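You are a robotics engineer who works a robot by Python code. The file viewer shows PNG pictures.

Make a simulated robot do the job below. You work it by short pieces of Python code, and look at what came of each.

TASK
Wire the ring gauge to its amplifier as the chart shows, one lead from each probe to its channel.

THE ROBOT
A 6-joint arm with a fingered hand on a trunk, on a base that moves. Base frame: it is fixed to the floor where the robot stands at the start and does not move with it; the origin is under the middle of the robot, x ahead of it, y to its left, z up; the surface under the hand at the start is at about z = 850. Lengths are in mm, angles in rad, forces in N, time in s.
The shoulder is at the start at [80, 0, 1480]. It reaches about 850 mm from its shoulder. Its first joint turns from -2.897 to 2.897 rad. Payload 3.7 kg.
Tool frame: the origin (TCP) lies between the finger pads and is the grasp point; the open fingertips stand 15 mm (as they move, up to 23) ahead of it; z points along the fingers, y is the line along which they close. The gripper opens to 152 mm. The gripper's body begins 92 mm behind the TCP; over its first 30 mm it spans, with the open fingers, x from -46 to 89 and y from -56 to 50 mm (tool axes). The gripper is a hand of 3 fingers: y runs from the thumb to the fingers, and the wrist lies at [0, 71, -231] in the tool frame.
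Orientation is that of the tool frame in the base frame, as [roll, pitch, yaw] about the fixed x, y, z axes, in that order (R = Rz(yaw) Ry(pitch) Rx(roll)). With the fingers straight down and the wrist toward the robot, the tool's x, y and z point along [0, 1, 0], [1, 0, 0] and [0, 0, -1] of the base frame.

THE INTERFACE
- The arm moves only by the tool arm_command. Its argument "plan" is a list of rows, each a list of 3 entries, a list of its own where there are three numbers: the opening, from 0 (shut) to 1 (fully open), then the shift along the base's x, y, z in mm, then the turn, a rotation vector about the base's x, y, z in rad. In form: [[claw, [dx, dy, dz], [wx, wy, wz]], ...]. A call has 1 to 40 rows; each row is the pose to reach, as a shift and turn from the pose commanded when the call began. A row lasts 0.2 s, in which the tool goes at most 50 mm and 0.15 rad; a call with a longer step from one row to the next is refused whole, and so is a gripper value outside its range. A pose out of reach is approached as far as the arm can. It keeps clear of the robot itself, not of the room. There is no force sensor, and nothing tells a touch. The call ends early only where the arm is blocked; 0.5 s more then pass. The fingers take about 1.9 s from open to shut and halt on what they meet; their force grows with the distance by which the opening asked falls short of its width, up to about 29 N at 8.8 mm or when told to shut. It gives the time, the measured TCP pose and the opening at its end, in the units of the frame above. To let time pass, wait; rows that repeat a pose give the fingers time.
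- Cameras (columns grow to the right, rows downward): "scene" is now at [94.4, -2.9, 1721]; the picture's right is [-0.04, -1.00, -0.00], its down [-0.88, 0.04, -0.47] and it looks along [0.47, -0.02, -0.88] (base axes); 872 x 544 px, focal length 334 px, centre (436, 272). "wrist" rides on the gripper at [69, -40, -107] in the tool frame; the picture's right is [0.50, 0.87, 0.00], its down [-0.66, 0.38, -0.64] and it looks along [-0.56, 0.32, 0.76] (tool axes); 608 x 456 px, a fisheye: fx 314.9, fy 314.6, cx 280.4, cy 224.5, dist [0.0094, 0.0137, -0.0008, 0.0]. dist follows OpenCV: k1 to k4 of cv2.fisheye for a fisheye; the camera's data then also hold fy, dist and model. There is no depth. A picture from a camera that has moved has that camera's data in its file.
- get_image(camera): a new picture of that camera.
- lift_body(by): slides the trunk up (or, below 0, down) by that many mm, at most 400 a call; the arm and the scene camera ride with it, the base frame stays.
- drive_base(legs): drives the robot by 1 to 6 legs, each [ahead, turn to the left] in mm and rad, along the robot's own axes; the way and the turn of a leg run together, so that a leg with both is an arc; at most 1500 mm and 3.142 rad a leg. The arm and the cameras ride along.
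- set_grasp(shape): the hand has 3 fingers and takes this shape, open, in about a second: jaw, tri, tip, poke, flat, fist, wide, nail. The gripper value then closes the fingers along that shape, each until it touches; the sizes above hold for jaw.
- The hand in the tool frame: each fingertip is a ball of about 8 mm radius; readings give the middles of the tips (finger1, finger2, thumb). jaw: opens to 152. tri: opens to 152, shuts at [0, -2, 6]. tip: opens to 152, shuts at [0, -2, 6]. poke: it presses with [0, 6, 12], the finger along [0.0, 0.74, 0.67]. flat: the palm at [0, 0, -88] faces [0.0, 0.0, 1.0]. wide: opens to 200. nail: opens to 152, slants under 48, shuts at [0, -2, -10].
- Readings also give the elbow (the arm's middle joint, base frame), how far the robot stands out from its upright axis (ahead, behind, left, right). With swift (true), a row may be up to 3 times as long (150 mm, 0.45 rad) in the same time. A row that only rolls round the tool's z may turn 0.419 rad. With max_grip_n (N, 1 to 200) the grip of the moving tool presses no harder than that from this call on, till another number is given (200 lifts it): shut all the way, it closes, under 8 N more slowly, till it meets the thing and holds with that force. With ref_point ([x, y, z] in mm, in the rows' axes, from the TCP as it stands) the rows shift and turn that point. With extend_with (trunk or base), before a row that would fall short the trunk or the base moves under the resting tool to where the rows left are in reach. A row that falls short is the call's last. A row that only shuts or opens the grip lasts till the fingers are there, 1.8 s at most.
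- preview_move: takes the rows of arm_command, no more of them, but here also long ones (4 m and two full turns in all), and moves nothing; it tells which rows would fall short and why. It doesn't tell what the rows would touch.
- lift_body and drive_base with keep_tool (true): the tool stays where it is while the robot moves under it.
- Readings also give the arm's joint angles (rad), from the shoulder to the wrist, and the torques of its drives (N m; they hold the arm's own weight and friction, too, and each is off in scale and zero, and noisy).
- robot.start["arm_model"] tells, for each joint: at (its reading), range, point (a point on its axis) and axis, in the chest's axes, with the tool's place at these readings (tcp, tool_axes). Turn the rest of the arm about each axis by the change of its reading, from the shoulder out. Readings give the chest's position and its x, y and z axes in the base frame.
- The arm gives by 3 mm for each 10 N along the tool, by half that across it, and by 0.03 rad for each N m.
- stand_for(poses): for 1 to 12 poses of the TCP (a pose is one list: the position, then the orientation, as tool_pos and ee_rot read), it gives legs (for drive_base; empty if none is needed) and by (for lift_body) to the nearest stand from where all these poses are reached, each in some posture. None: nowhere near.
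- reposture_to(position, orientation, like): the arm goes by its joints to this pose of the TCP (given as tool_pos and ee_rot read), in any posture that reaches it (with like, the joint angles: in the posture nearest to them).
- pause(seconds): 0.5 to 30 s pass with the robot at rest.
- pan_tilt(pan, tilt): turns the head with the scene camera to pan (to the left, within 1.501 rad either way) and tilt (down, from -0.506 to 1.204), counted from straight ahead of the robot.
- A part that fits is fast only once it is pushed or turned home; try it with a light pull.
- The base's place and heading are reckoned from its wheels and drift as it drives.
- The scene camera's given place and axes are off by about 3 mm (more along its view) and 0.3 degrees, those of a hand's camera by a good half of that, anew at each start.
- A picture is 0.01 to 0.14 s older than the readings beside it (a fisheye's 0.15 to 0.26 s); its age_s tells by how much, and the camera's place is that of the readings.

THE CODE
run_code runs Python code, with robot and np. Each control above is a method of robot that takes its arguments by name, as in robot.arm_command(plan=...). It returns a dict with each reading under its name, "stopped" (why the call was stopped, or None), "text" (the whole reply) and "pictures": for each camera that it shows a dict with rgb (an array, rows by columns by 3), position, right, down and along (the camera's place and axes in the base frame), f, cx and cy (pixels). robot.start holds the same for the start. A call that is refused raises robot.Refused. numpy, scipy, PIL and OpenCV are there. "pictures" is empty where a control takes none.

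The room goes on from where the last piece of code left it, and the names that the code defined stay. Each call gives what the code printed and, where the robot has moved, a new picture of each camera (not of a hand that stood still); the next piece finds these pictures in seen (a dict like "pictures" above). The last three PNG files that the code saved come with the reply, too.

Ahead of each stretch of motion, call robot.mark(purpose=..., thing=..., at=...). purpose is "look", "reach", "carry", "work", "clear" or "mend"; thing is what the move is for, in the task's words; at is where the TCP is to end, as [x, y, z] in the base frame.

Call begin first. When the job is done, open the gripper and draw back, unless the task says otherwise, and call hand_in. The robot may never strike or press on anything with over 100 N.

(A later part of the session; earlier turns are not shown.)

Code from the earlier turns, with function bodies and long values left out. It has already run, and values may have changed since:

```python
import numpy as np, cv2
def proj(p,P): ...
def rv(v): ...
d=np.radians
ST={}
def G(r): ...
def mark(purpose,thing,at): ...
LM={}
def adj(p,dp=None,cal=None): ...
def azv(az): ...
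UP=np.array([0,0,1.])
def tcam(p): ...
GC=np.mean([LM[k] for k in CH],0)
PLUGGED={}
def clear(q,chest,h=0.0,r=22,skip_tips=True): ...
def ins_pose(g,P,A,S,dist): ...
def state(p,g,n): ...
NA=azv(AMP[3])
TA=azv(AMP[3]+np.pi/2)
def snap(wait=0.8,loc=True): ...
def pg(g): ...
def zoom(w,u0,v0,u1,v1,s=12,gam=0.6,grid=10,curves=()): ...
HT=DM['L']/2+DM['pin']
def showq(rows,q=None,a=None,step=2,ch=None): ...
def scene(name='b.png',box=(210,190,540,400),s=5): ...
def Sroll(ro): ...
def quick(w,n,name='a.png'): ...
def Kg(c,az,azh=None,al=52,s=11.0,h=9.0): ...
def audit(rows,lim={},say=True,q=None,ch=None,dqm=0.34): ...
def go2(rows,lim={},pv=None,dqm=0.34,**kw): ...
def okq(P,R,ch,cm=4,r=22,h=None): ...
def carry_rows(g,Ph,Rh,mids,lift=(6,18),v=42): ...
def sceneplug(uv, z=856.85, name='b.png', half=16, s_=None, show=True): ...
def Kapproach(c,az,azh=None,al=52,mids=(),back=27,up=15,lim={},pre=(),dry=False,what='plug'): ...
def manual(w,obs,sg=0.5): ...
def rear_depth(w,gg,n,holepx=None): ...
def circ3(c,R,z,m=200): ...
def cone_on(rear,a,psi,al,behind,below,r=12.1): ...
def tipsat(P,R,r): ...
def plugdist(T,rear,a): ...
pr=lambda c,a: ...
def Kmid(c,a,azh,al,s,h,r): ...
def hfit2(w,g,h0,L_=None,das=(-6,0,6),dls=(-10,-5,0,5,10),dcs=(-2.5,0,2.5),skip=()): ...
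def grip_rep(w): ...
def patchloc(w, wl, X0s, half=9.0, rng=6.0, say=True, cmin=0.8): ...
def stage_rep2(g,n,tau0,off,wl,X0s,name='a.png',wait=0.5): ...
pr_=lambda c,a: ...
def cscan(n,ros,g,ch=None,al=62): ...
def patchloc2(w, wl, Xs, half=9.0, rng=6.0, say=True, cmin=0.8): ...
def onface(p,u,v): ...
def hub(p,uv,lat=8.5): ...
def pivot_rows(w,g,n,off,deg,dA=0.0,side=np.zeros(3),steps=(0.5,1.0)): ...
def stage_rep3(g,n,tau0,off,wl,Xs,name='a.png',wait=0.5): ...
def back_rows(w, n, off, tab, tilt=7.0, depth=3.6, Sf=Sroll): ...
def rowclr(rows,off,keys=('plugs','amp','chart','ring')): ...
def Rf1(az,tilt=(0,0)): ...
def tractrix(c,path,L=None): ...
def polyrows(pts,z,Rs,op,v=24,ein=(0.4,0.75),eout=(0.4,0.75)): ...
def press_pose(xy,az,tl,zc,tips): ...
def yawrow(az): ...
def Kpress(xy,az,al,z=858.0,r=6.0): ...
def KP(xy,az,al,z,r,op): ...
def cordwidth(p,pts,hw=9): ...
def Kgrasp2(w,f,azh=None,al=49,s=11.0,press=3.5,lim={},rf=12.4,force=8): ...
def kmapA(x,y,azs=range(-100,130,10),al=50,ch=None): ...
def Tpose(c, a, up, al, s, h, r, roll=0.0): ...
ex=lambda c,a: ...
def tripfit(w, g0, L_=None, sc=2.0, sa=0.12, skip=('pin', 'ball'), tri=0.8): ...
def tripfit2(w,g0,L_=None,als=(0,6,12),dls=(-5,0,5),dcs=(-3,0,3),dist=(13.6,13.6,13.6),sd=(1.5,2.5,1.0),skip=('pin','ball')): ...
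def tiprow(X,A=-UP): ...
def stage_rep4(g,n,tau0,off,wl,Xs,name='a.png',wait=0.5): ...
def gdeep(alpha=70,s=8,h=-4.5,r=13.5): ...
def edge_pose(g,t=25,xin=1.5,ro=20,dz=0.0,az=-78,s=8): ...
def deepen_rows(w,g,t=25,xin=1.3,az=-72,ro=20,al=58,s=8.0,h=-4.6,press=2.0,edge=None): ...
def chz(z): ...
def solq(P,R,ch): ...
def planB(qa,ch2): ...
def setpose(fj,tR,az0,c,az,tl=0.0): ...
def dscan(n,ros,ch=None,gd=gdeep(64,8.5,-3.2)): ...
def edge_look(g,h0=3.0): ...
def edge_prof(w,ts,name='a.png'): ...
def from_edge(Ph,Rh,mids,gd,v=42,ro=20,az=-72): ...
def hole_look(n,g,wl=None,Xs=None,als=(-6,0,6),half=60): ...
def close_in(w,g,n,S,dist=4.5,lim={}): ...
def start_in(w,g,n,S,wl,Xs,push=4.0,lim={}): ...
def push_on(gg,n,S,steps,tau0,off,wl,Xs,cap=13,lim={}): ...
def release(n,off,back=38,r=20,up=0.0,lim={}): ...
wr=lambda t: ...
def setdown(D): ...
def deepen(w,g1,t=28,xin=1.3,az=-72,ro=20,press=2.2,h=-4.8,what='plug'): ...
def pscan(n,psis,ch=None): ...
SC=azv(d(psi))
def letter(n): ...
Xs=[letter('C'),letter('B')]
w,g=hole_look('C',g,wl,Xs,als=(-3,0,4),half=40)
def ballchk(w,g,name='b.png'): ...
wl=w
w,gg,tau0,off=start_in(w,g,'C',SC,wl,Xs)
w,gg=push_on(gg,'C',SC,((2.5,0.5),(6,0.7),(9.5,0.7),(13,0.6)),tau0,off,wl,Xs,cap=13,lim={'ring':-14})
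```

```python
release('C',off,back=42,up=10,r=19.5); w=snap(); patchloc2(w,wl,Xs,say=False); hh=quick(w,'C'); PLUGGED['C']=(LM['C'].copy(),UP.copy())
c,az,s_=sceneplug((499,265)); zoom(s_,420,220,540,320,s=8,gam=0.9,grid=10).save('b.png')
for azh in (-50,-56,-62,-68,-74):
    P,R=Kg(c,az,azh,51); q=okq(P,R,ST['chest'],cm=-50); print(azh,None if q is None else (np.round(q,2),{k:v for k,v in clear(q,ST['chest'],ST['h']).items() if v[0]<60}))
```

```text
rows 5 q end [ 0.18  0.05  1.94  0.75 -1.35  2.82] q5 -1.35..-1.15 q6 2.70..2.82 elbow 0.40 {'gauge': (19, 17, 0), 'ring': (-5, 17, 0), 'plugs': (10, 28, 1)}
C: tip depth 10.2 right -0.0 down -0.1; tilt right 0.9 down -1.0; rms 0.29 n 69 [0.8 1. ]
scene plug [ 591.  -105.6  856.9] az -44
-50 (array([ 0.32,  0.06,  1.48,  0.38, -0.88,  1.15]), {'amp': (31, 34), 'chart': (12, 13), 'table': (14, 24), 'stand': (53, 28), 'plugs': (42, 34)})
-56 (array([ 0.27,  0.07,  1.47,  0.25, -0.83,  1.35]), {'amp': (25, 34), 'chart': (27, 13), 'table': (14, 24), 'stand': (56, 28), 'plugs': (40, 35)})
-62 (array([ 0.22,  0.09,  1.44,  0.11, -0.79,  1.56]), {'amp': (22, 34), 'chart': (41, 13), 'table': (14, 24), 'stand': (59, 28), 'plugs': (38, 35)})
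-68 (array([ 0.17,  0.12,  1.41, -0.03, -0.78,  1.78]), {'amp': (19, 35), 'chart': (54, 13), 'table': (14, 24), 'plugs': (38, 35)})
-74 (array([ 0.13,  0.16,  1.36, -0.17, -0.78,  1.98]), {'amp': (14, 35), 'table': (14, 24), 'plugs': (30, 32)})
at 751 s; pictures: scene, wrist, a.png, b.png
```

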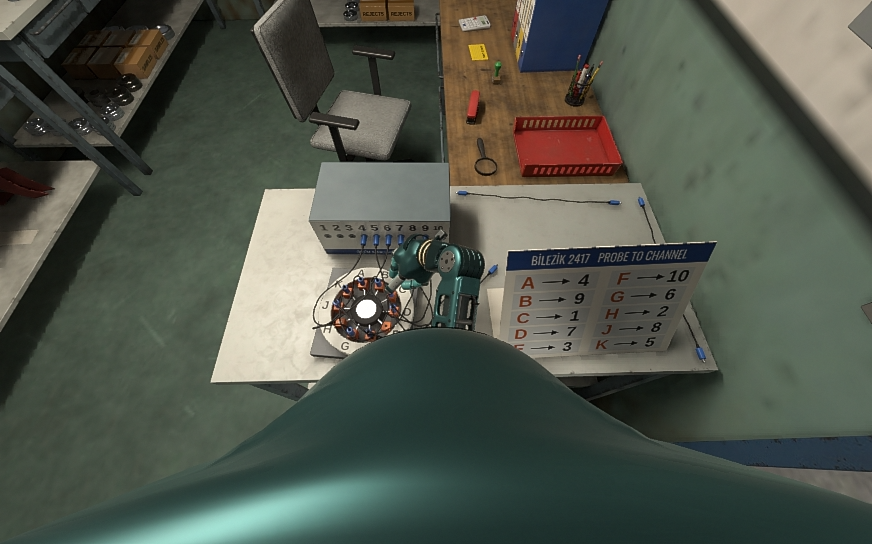

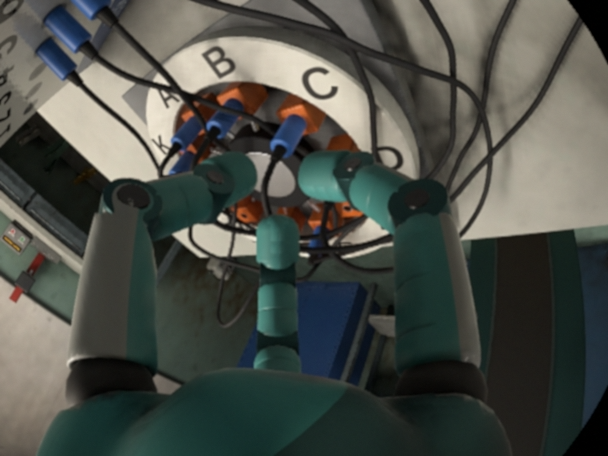

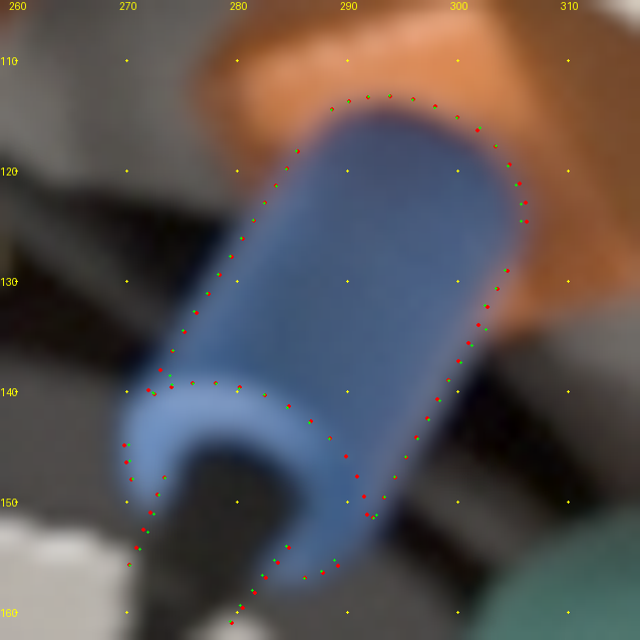

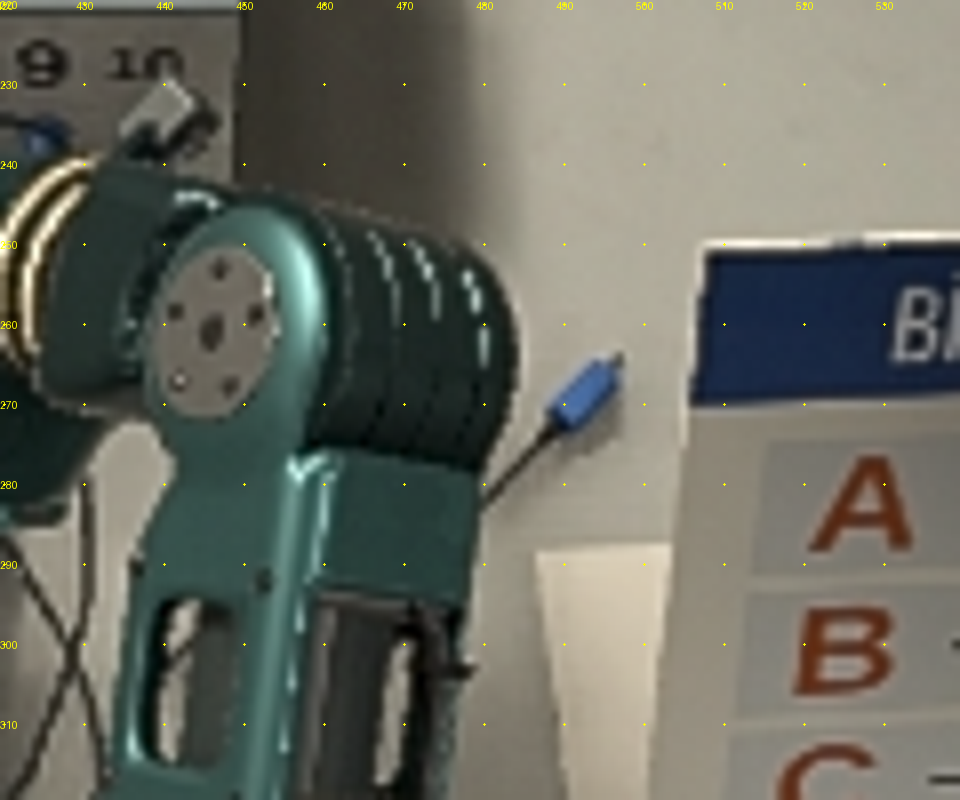

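```python
print(ST['cp'])
mids=((0.15,(520,128,1003),G(22)),(0.4,(530,70,1003),G(22)),(0.75,(565,-35,955),G(22)))
rows=Kapproach(c,az,-54,50,mids=mids,dry=True,lim={'chart':20})
w,f=Kapproach(c,az,-54,50,mids=mids,what="free plug of probe C's lead",lim={'chart':20})
for azh in (-52,-55,-58):
    P,R=Kg(f['c'],f['az'],azh,51); q=okq(P,R,ST['chest'],cm=-50); print(azh,None if q is None else (np.round(q,2),{k:v for k,v in clear(q,ST['chest'],ST['h']).items() if v[0]<60}))
```

```text
[512.19 146.99 969.43]
0 [513. 146. 977.] [ 0.18  0.03  1.99  0.75 -1.36  2.79] z [ 0.1  0.4 -0.9] 
2 [ 519.  136. 1000.] [ 0.16 -0.01  2.14  0.7  -1.32  2.66] z [ 0.2  0.3 -0.9] 
4 [ 521.  105. 1001.] [ 0.16 -0.08  2.21  0.63 -1.27  2.45] z [ 0.3  0.1 -0.9] 
6 [ 531.   68. 1004.] [ 0.16 -0.11  2.23  0.55 -1.21  2.23] z [ 0.4 -0.1 -0.9] 
8 [552.  16. 988.] [ 0.19 -0.09  2.13  0.46 -1.14  1.98] z [ 0.5 -0.3 -0.8] 
10 [565. -36. 954.] [ 0.23 -0.05  1.95  0.37 -1.08  1.73] z [ 0.5 -0.5 -0.8] 
12 [575. -73. 923.] [ 0.25 -0.01  1.77  0.29 -1.01  1.5 ] z [ 0.4 -0.6 -0.7] 
14 [578. -88. 904.] [ 0.25  0.02  1.67  0.25 -0.98  1.38] z [ 0.5 -0.6 -0.6] 
rows 15 q end [ 0.25  0.02  1.67  0.25 -0.98  1.38] q5 -1.36..-0.98 q6 1.38..2.79 elbow 0.28 {'amp': (29, 34, 14)}
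rows 15 q end [ 0.25  0.02  1.67  0.25 -0.98  1.38] q5 -1.36..-0.98 q6 1.38..2.79 elbow 0.28 {'amp': (29, 34, 14)}
{'c': array([ 589.77, -105.6 ,  856.85]), 'a': array([ 0.69, -0.73, -0.  ]), 'n': 37, 'inl': 30.483624982517693, 'rms': 0.28, 'az': -46.54501238080036, 'sd': array([0.2, 0.7])} cmd-tool [ 1.11  0.48 -1.73]
-52 (array([ 0.31,  0.06,  1.48,  0.34, -0.86,  1.22]), {'amp': (30, 34), 'chart': (17, 13), 'table': (14, 24), 'stand': (54, 28), 'plugs': (42, 34)})
-55 (array([ 0.28,  0.07,  1.48,  0.28, -0.83,  1.32]), {'amp': (27, 34), 'chart': (24, 13), 'table': (14, 24), 'stand': (55, 28), 'plugs': (41, 35)})
-58 (array([ 0.25,  0.07,  1.47,  0.21, -0.81,  1.42]), {'amp': (25, 34), 'chart': (31, 13), 'table': (14, 24), 'stand': (57, 28), 'plugs': (40, 35)})
at 754 s; pictures: scene, wrist, a.png
```

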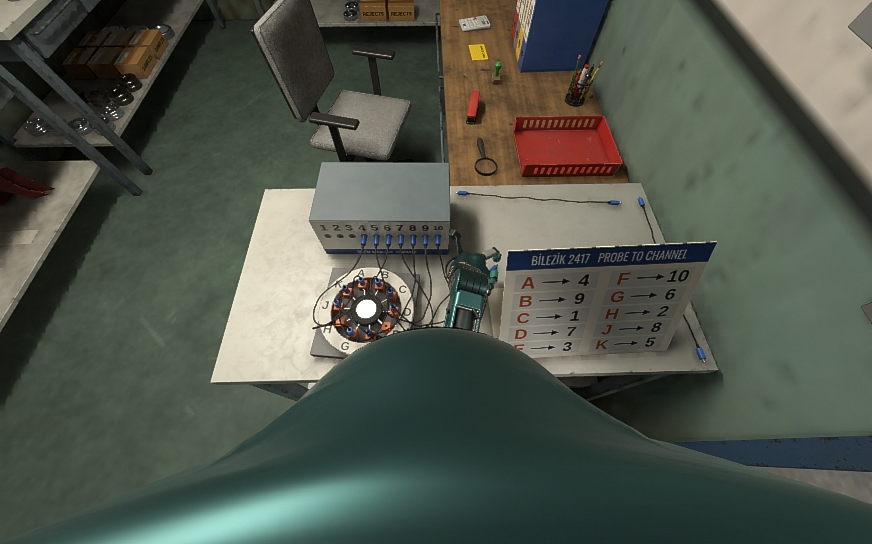

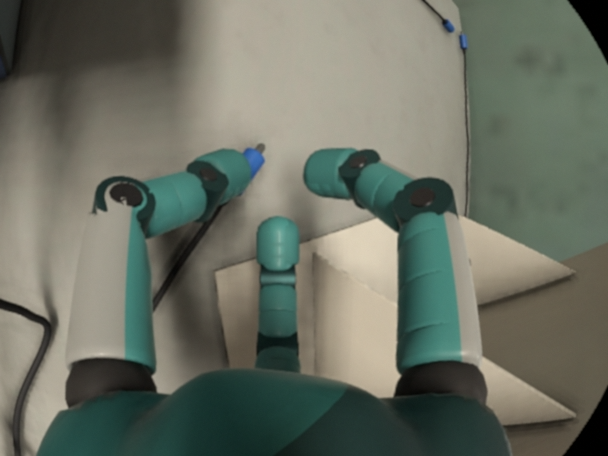

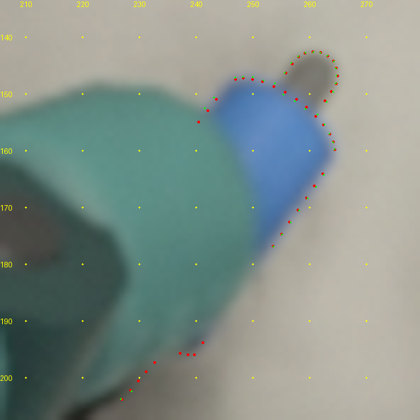

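```python
w,f2,g=Kgrasp2(w,f,azh=-55.5,al=51,s=11.0,press=3.5,rf=13.8,force=7,lim={'chart':18}); pg(g)
assert f2['n']>30 and 7<g['fingers'][1:,0].mean()+12.85<13 and g['h']<4.2
Ph,Rh=edge_pose(g,t=28,xin=1.0,ro=22,az=-69,dz=8,s=9)
rows=carry_rows(g,Ph,Rh,[(0.2,(596,-96,935)),(0.55,(612,-48,1020)),(0.88,(645,-2,1036))],v=36)
mark('carry',"free plug of C's lead, to the amplifier's top edge for a deeper grip",Ph); go2(rows,{'table':-3,'chart':18},max_grip_n=7)
w,g1=edge_look(g); edge_prof(w,None,'b.png')
```

```text
rows 6 q end [ 0.27  0.07  1.44  0.27 -0.8   1.33] q5 -0.93..-0.80 q6 1.33..1.37 elbow 0.43 {'amp': (26, 34, 1), 'chart': (26, 13, 2), 'table': (8, 24, 5)}
cmd-tool [-1.62 -1.52 -3.47] c [ 592.78 -102.72  856.85] az -45.8 n 53 rms 0.37 fingers [  5.32  -2.15  17.35  -4.33 -12.64   2.64  -0.57  11.73   2.19] s=10.4 h=2.4
gap 19.9 r [ 8.91 13.96 15.11] z [1.5 4.7 4.7] half 12.33
c [-6.38 -5.2   8.04] a [0.62 0.16 0.77] tip [ 7.52 -1.57 25.22] rms 0.37 53 alpha 50.1 fing [  5.32  -2.07  17.36  -4.33 -12.62   2.7   -0.57  11.73   2.14]
rows 12 q end [-0.23  0.23  1.79 -0.43 -1.05  2.48] q5 -1.05..-0.83 q6 1.34..2.48 elbow 0.35 {'amp': (7, 27, 11), 'chart': (26, 13, 0), 'table': (14, 24, 0)}
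gap 18.9 r [14.13 15.23 16.3 ] z [4.3 5.  5.4] half 13.80
scores [(44.5, 42), (44.5, 42), (44.3, 42), (44.3, 42), (44.2, 42), (44.1, 42)]
c [-7.01 -4.99  9.72] a [0.72 0.19 0.67] tip [ 9.11 -0.77 24.69] rms 0.46 61 alpha 41.9 fing [ 12.63  -2.59  19.42  -4.93 -13.57   4.43   0.03  13.56   3.44]
   sd [0.7 1.2]
cmd-tool [-1.09 -0.24 -1.03]
camera [  9.43  80.95 149.52]
at 759 s; pictures: scene, wrist, a.png, b.png
```

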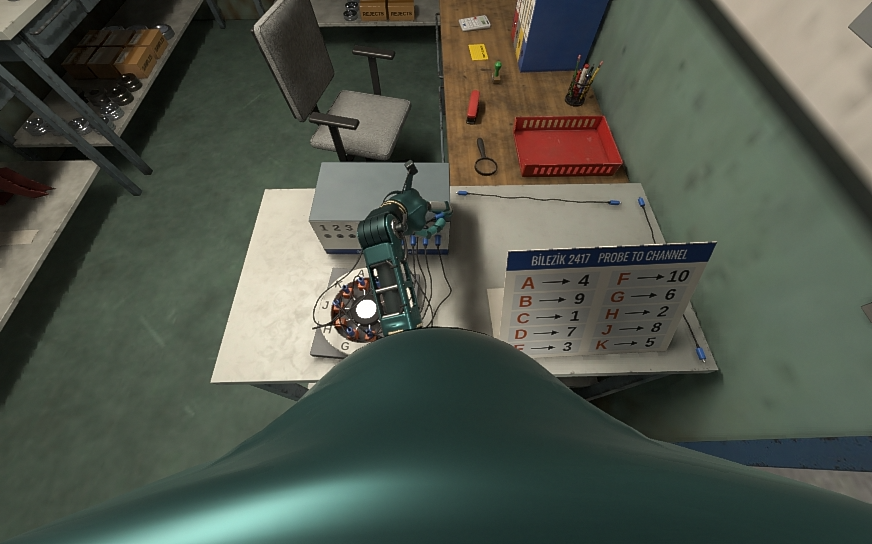

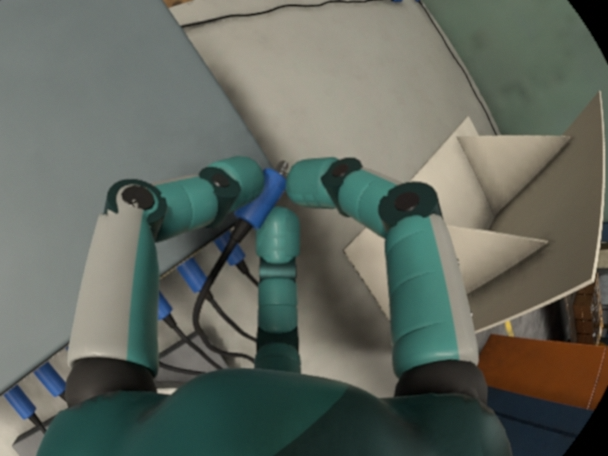

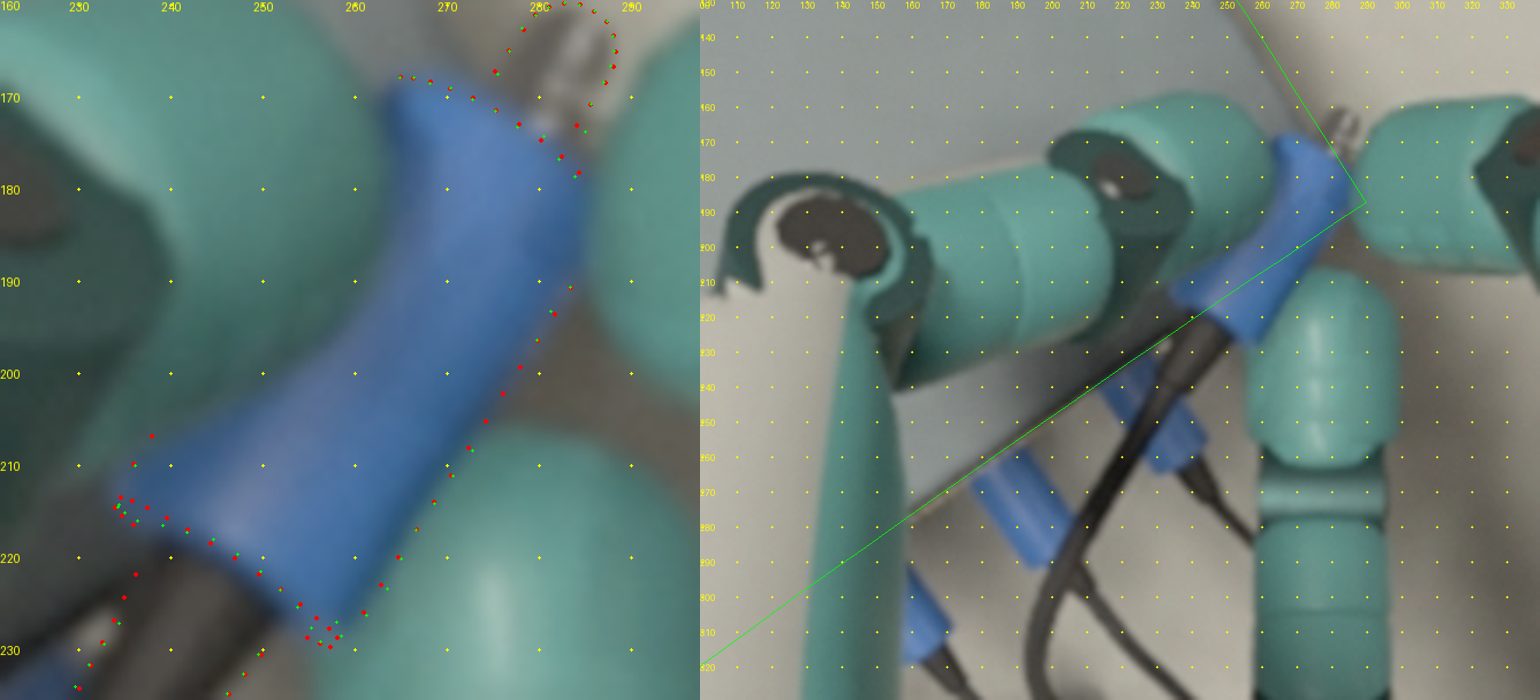

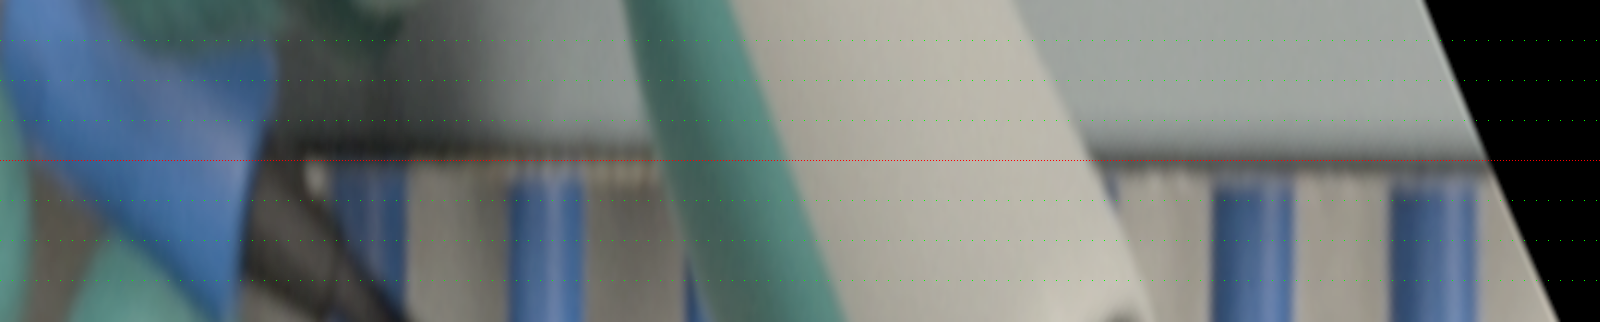

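```python
w,f=deepen(w,g1,xin=1.7,ro=23,h=-5.3,az=-71,what="free plug of C's lead")
```

```text
rows 2 q end [-0.16  0.23  1.83 -0.28 -1.08  2.49] q5 -1.08..-1.07 q6 2.48..2.49 elbow 0.62 {'amp': (3, 27, 1)}
rows 5 q end [-0.28  0.16  1.7  -0.59 -0.84  2.5 ] q5 -1.05..-0.84 q6 2.48..2.50 elbow 0.55 {'amp': (-4, 22, 3)}
gap 18.9 r [14.13 14.49 16.3 ] z [4.3 5.2 5.4] half 13.21
force [ 1.44  0.57 -4.38]
cmd-tool [ 1.15 -1.21 -3.8 ]
{'c': array([ 654.78,   41.78, 1016.85]), 'a': array([ 0.35, -0.94,  0.  ]), 'n': 43, 'inl': 33.91613531117873, 'rms': 0.48, 'az': -69.60585321702658, 'sd': array([0.2, 0.4])} [ 655.49   37.52 1016.85]
fingers [  8.12  -1.38  15.8   -2.76 -14.15  -3.3   -2.27  12.25  -3.73] s 10.3 h -3.5
at 761 s; pictures: scene, wrist, a.png
```

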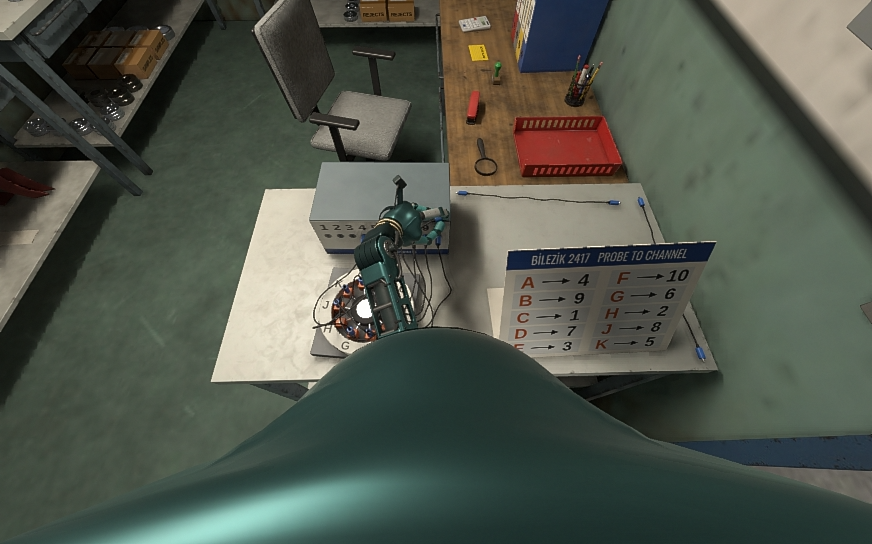

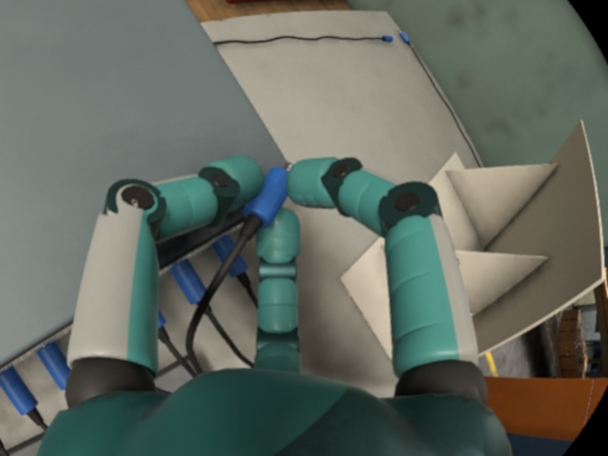

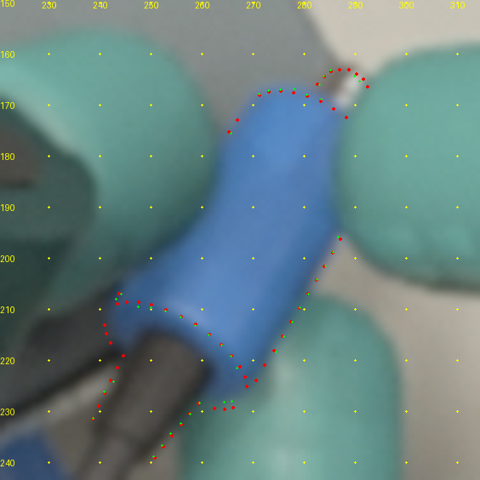

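```python
A=azv(d(-71)); u_=rv(A*d(23))@UP; gd=gdeep(62,9,-2.5); S1=Sroll(-12); Ph,Rh=ins_pose(gd,LM['s1'],NA,S1,15)
P0,R0_=ST['cp'].copy(),ST['cR'].copy(); pre=[(P0-u_*1.5-A*1.0,R0_,ST['cg'])]
ST['cp']=pre[0][0]
try: rows=from_edge(Ph,Rh,[(0.12,(640,35,1045)),(0.45,(622,150,1050)),(0.8,(628,280,1015)),(0.97,(645,328,960))],gd,ro=23,az=-71)
finally: ST['cp']=P0
showq(rows); audit(pre+rows,{'amp':-8})
go2(pre,{'amp':-8},max_grip_n=3); mark('carry',"C's lead to channel 1",Ph); go2(rows,{'amp':-8},max_grip_n=8)
w,g=hole_look('s1',gd)
```

```text
0 [ 652.   43. 1016.] [-0.28  0.17  1.67 -0.6  -0.83  2.52] z [ 0.5 -0.7 -0.5] 
2 [ 651.   43. 1031.] [-0.28  0.18  1.72 -0.57 -0.88  2.47] z [ 0.5 -0.7 -0.5] 
4 [ 621.   70. 1052.] [-0.34  0.05  1.92 -0.49 -0.89  2.29] z [ 0.6 -0.7 -0.4] 
6 [ 605.  127. 1053.] [-0.45 -0.01  1.99 -0.4  -0.91  2.11] z [ 0.7 -0.6 -0.4] 
8 [ 599.  187. 1052.] [-0.56 -0.02  2.   -0.31 -0.92  1.92] z [ 0.8 -0.4 -0.4] 
10 [ 598.  249. 1037.] [-0.65  0.02  1.92 -0.22 -0.93  1.74] z [ 0.9 -0.3 -0.4] 
12 [ 605.  302. 1004.] [-0.69  0.09  1.76 -0.13 -0.95  1.55] z [ 0.9 -0.2 -0.4] 
14 [621. 334. 958.] [-0.7   0.21  1.51 -0.06 -0.96  1.41] z [ 0.9 -0.2 -0.4] 
15 [628. 334. 950.] [-0.69  0.23  1.45 -0.06 -0.96  1.39] z [ 0.9 -0.2 -0.5] 
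rows 17 q end [-0.69  0.23  1.45 -0.06 -0.96  1.39] q5 -0.96..-0.83 q6 1.39..2.52 elbow 0.39 {'amp': (-6, 22, 0)}
rows 1 q end [-0.28  0.17  1.67 -0.6  -0.83  2.51] q5 -0.83..-0.83 q6 2.51..2.51 elbow 0.56 {'amp': (-6, 22, 0)}
rows 16 q end [-0.69  0.24  1.45 -0.06 -0.96  1.39] q5 -0.96..-0.83 q6 1.39..2.51 elbow 0.39 {'amp': (-6, 22, 0)}
['s1', 's3']
gap 17.9 r [10.84 13.99 14.6 ] z [3.6 5.  4.9] half 12.39
scores [(35.1, 64), (35.0, 64), (35.0, 64), (35.0, 64), (35.0, 64), (34.9, 64)]
c [-2.88 -2.28  8.  ] a [0.41 0.15 0.9 ] tip [ 6.37  1.04 28.13] rms 0.27 38 alpha 64.0 fing [  2.25  -0.69  14.95  -5.06 -12.41  -1.56  -3.5   12.32  -2.13]
[1.3 1.3]
tip: depth -15.06  right 1.07  down/near 1.67 | tilt -3.9 3.3 deg | cmd-tool [ 0.38  2.71 -0.94]
at 766 s; pictures: scene, wrist, a.png
```

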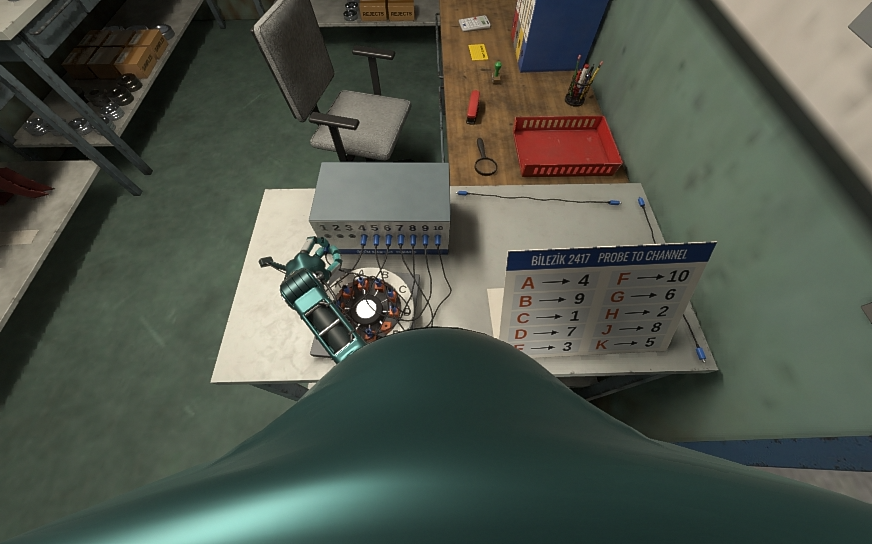

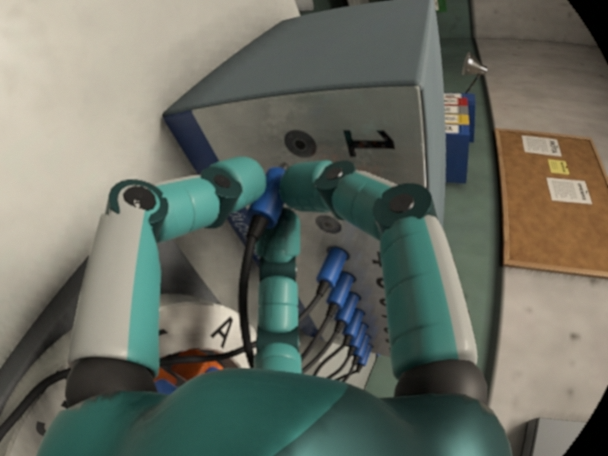

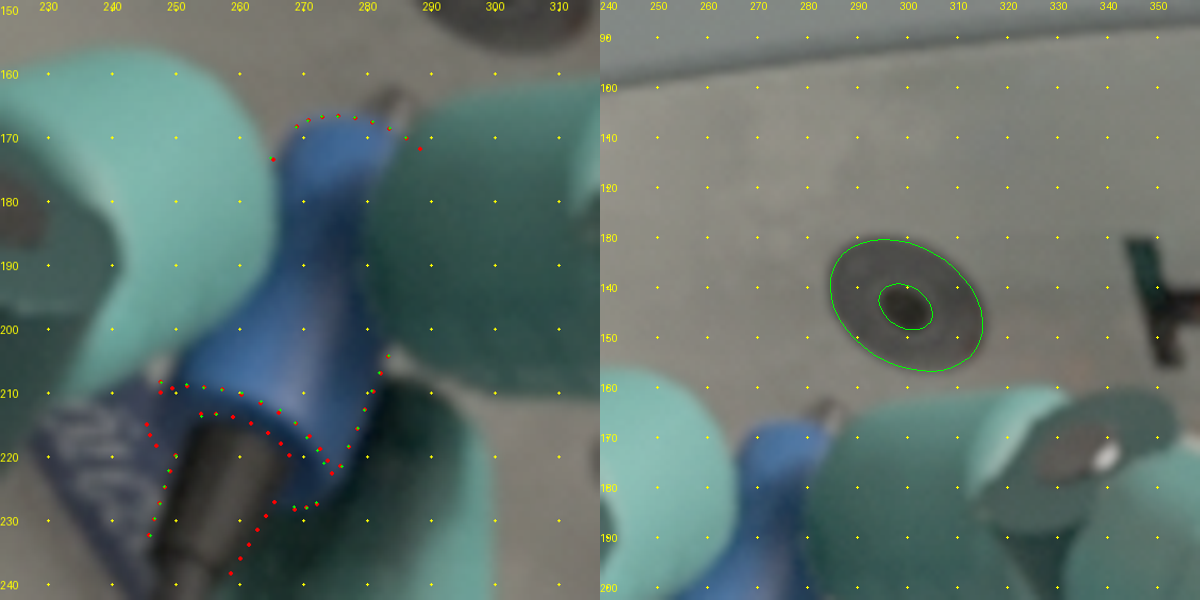

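```python
s_=scene('b.png',box=(290,220,460,375),s=8)
wl=w; Xs=[(LM['s1']+UP*30,-NA),(LM['s3'],-NA)]
```

```text
at 770 s; pictures: b.png
```

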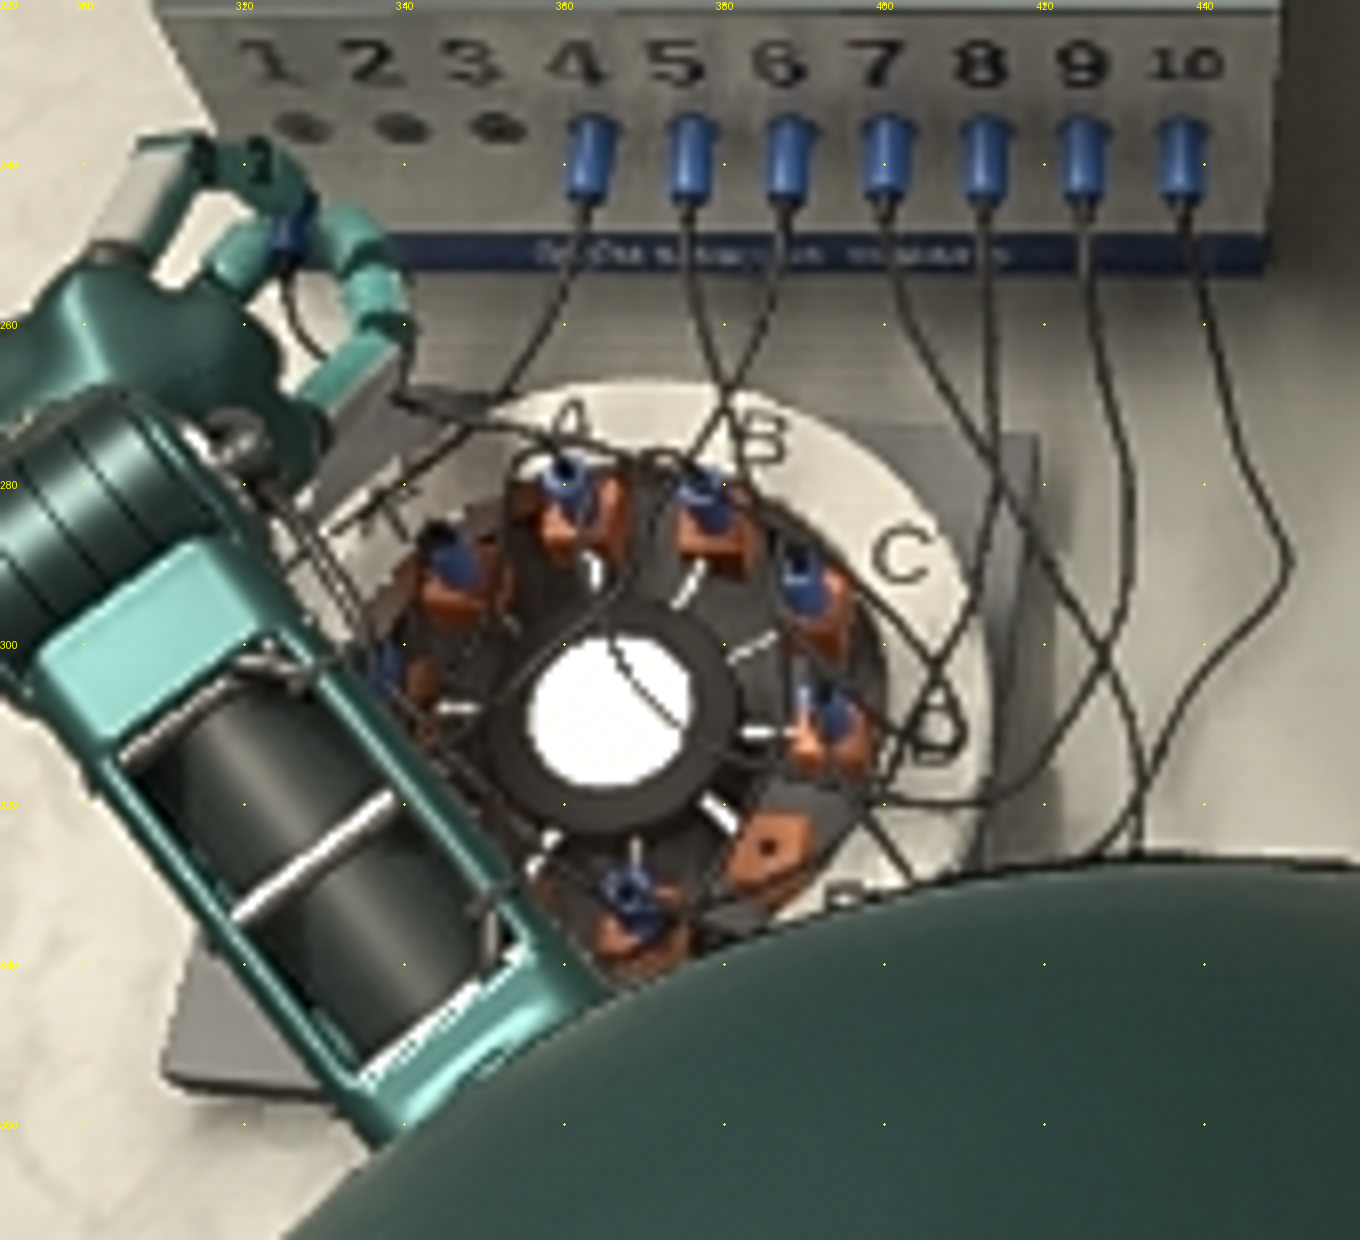

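```python
close_in(w,g,'s1',S1); w,g=hole_look('s1',g,wl,Xs,als=(-3,0,4),half=40); ballchk(w,g)
```

```text
rows 3 q end [-0.73  0.27  1.37 -0.19 -0.88  1.54] q5 -0.91..-0.88 q6 1.50..1.54 elbow 0.67 {'amp': (15, 17, 2)}
['s3']
[670.1 330.2 974.1] corr 0.88 [2.75 1.25]
[665.7 266.5 944.1] corr 0.87 [4.   1.25]
loc ['s3', '_0', '_1'] [-1.66 -0.85 -0.27] [-0.7  0.6 -1.4] res [0.06 0.51 0.4 ]
gap 17.5 r [10.84 13.99 14.6 ] z [3.6 5.  4.9] half 12.39
scores [(34.5, 66), (33.8, 66), (33.4, 66), (33.3, 66), (33.3, 66), (33.3, 66)]
c [-2.91 -2.06  8.24] a [0.39 0.11 0.91] tip [ 5.87  0.47 28.69] rms 0.34 37 alpha 65.9 fing [  1.42  -0.45  15.05  -5.48 -12.08  -1.69  -3.4   12.61  -2.28]
[1.1 1.2]
tip: depth -5.11  right -0.50  down/near 0.82 | tilt -0.9 2.5 deg | cmd-tool [ 1.12  1.92 -0.95]
ball [283.11 166.69] 5.130625076869152
at 776 s; pictures: scene, wrist, a.png, b.png
```

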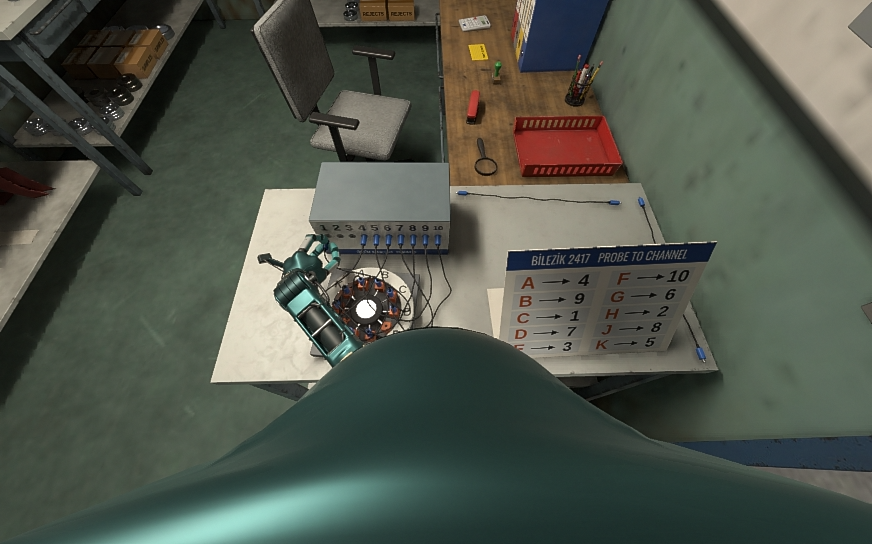

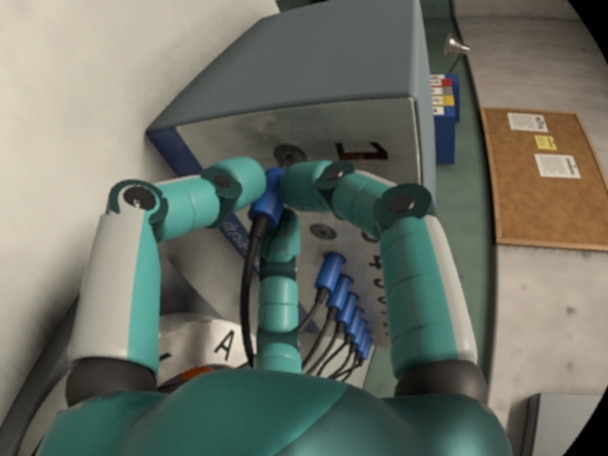

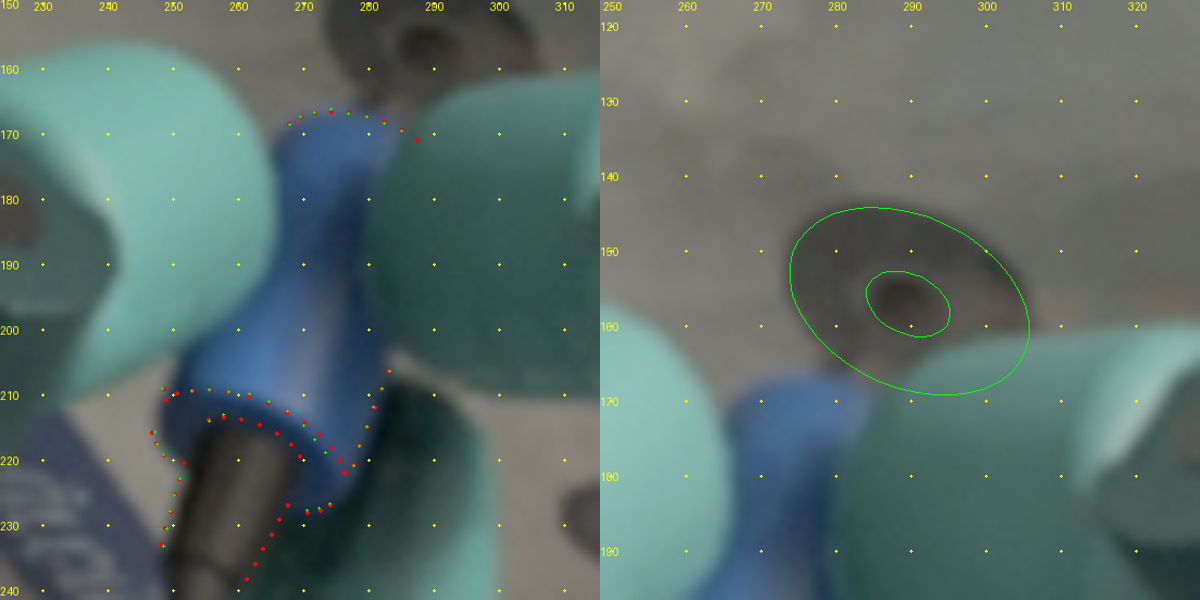

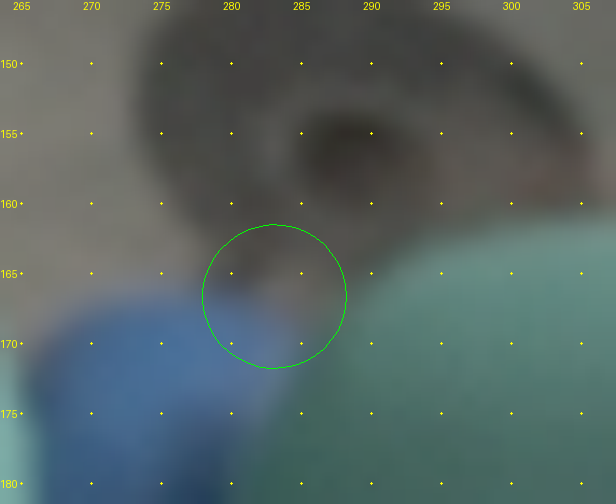

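```python
manual(w,{'s1':(289.3,156.8)},sg=0.3); state(w,g,'s1'); wl=w
Xs=[(LM['s3'],-NA),(LM['s1']+TA*25+UP*62,-NA),(LM['s1']+TA*25-UP*72,-NA)]; print([proj(adj(w),x[0]) for x in Xs])
w,gg,tau0,off=start_in(w,g,'s1',S1,wl,Xs)
```

```text
loc ['s3', 's1'] [-1.51 -1.15 -0.19] [-0.1  0.7 -1.4] res [0.07 0.13]
tip: depth -4.95  right -0.25  down/near 0.81 | tilt -0.9 2.5 deg | cmd-tool [ 0.97  2.18 -0.96]
[array([322.31, 231.36]), array([408.9 , 106.09]), array([167.67, 134.27])]
ray [ 0.62 -0.65 -0.45] turn [-0.5 -2.5 -0.9]
rows 5 q end [-0.73  0.29  1.3  -0.26 -0.81  1.58] q5 -0.83..-0.81 q6 1.58..1.59 elbow 0.70 {'amp': (5, 17, 4)}
dp [-1.17 -0.86 -0.28] force [ 4.36 -0.24  0.15] lag [1.69 1.76 0.36]
gap 16.4 r [ 9.19 13.99 14.6 ] z [3.  5.  4.9] half 12.39
fingers from hole [-17.88  -3.8  -13.62 -23.76  10.8   -1.03 -21.54 -13.18   4.83]
scores [(32.6, 65), (32.4, 65), (32.3, 65), (32.2, 65), (32.1, 65), (32.1, 65)]
c [-3.23 -1.92  8.01] a [0.38 0.18 0.91] tip [ 5.23  2.01 28.37] rms 0.36 36 alpha 65.4 fing [  0.81  -0.2   13.87  -4.45 -12.13  -1.51  -3.9   12.65  -2.08]
[1.2 1.2]
slip -0.3
tip: depth 3.83  right 0.36  down/near -0.59 | tilt 3.6 -1.5 deg | cmd-tool [ 2.53  0.31 -1.32]
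at 778 s; pictures: scene, wrist, a.png
```

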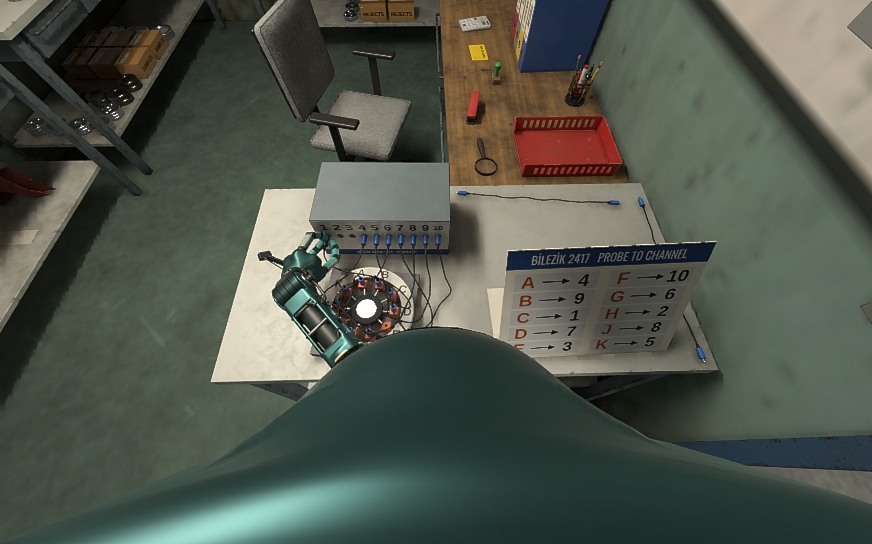

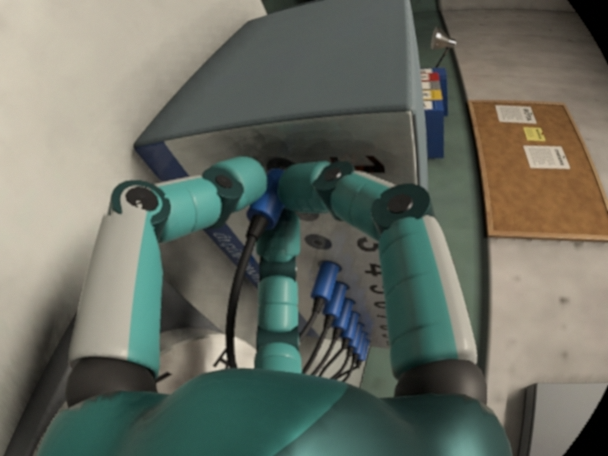

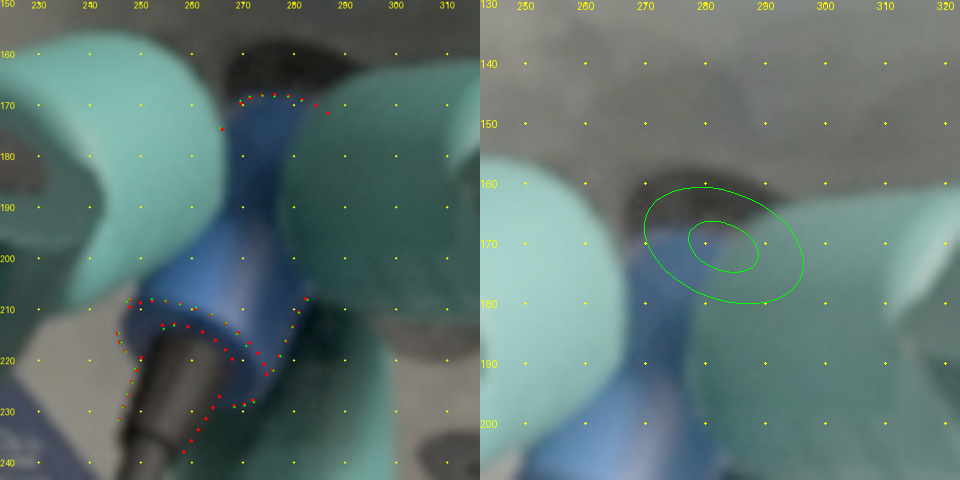

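```python
Sx=S1*0.7+TA*0.8
w,gg=push_on(gg,'s1',Sx,((2.5,0.8),(6.0,1.1),(10.0,1.1)),tau0,off,wl,Xs,cap=13)
```

```text
rows 3 q end [-0.7   0.31  1.26 -0.23 -0.79  1.54] q5 -0.80..-0.79 q6 1.54..1.56 elbow 0.71 {'amp': (-5, 17, 2)}
dp [-2.06 -1.07  0.05] force [ 6.34  0.79 -0.69] lag [6.11 2.27 1.23]
gap 16.8 r [ 9.85 13.99 14.3 ] z [1.8 5.  4.5] half 12.36
fingers from hole [-13.2   -2.91 -14.88 -18.2   11.33  -1.13 -16.16 -12.75   4.1 ]
scores [(33.0, 65), (32.9, 65), (32.9, 65), (32.9, 65), (32.9, 65), (32.9, 65)]
c [-3.62 -1.99  6.98] a [0.38 0.16 0.91] tip [ 4.98  1.68 27.33] rms 0.42 39 alpha 65.3 fing [  1.04  -0.77  14.84  -3.51 -11.99  -1.6   -2.8   12.73  -1.56]
[1.1 1.3]
slip -1.1
tip: depth 8.31  right 0.62  down/near -0.65 | tilt 2.9 -1.2 deg | cmd-tool [ 6.91 -0.51 -2.19]
at 779 s; pictures: scene, wrist, a.png
```

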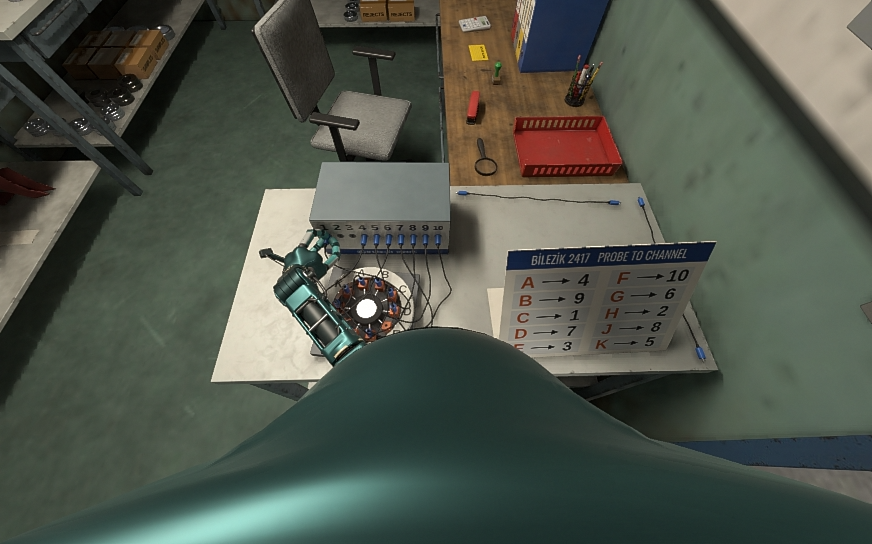

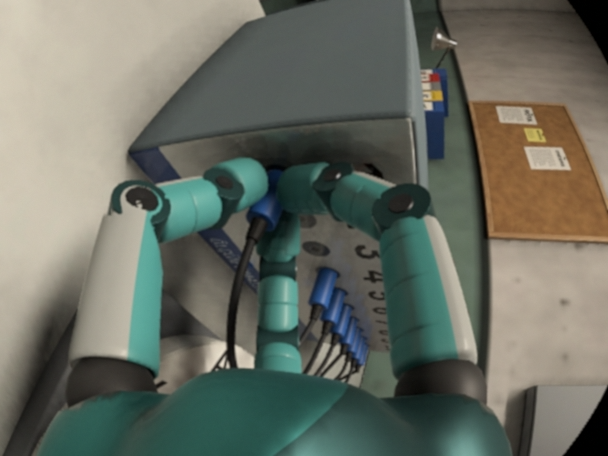

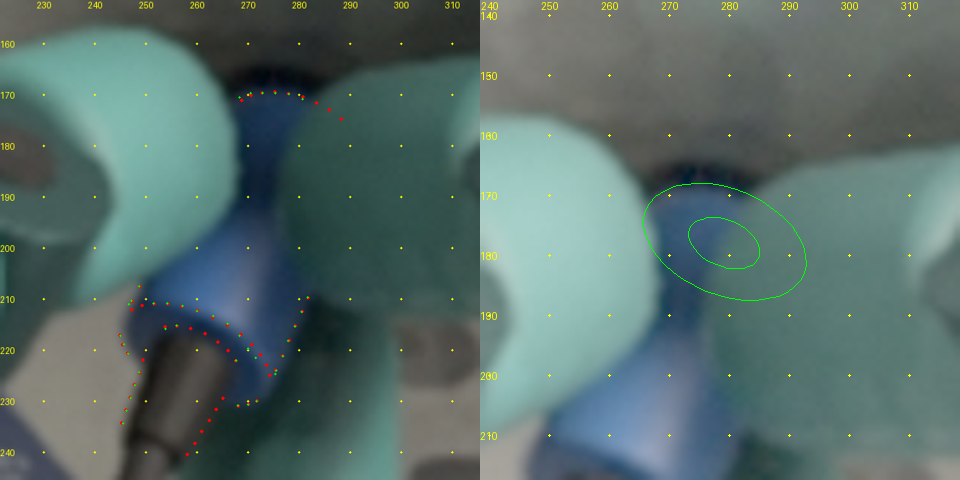

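```python
w,gg=push_on(gg,'s1',S1,((2.2,0.0),(4.5,0.0)),tau0,off,wl,Xs,cap=14)
```

```text
rows 2 q end [-0.69  0.33  1.25 -0.23 -0.79  1.53] q5 -0.79..-0.79 q6 1.53..1.54 elbow 0.74 {'amp': (-10, 17, 1)}
dp [-0.78 -1.43 -0.2 ] force [13.77 -0.72  1.69] lag [8.81 1.96 1.05]
gap 17.6 r [ 9.04 13.99 14.3 ] z [2.  5.  4.5] half 12.36
fingers from hole [-11.41  -3.58 -13.66 -16.38  11.64  -0.95 -14.35 -12.44   4.29]
scores [(30.5, 65), (30.4, 65), (30.4, 65), (30.4, 65), (30.3, 65), (30.3, 65)]
c [-3.82 -1.88  6.67] a [0.39 0.16 0.91] tip [ 4.86  1.69 27.  ] rms 0.42 38 alpha 65.2 fing [  1.32   0.57  14.02  -3.23 -11.79  -1.62  -2.39  12.92  -1.58]
[1.1 1.4]
slip -0.3
tip: depth 9.77  right 0.94  down/near -0.54 | tilt 2.6 -1.2 deg | cmd-tool [ 9.62 -0.38 -2.01]
at 779 s; pictures: scene, wrist, a.png
```

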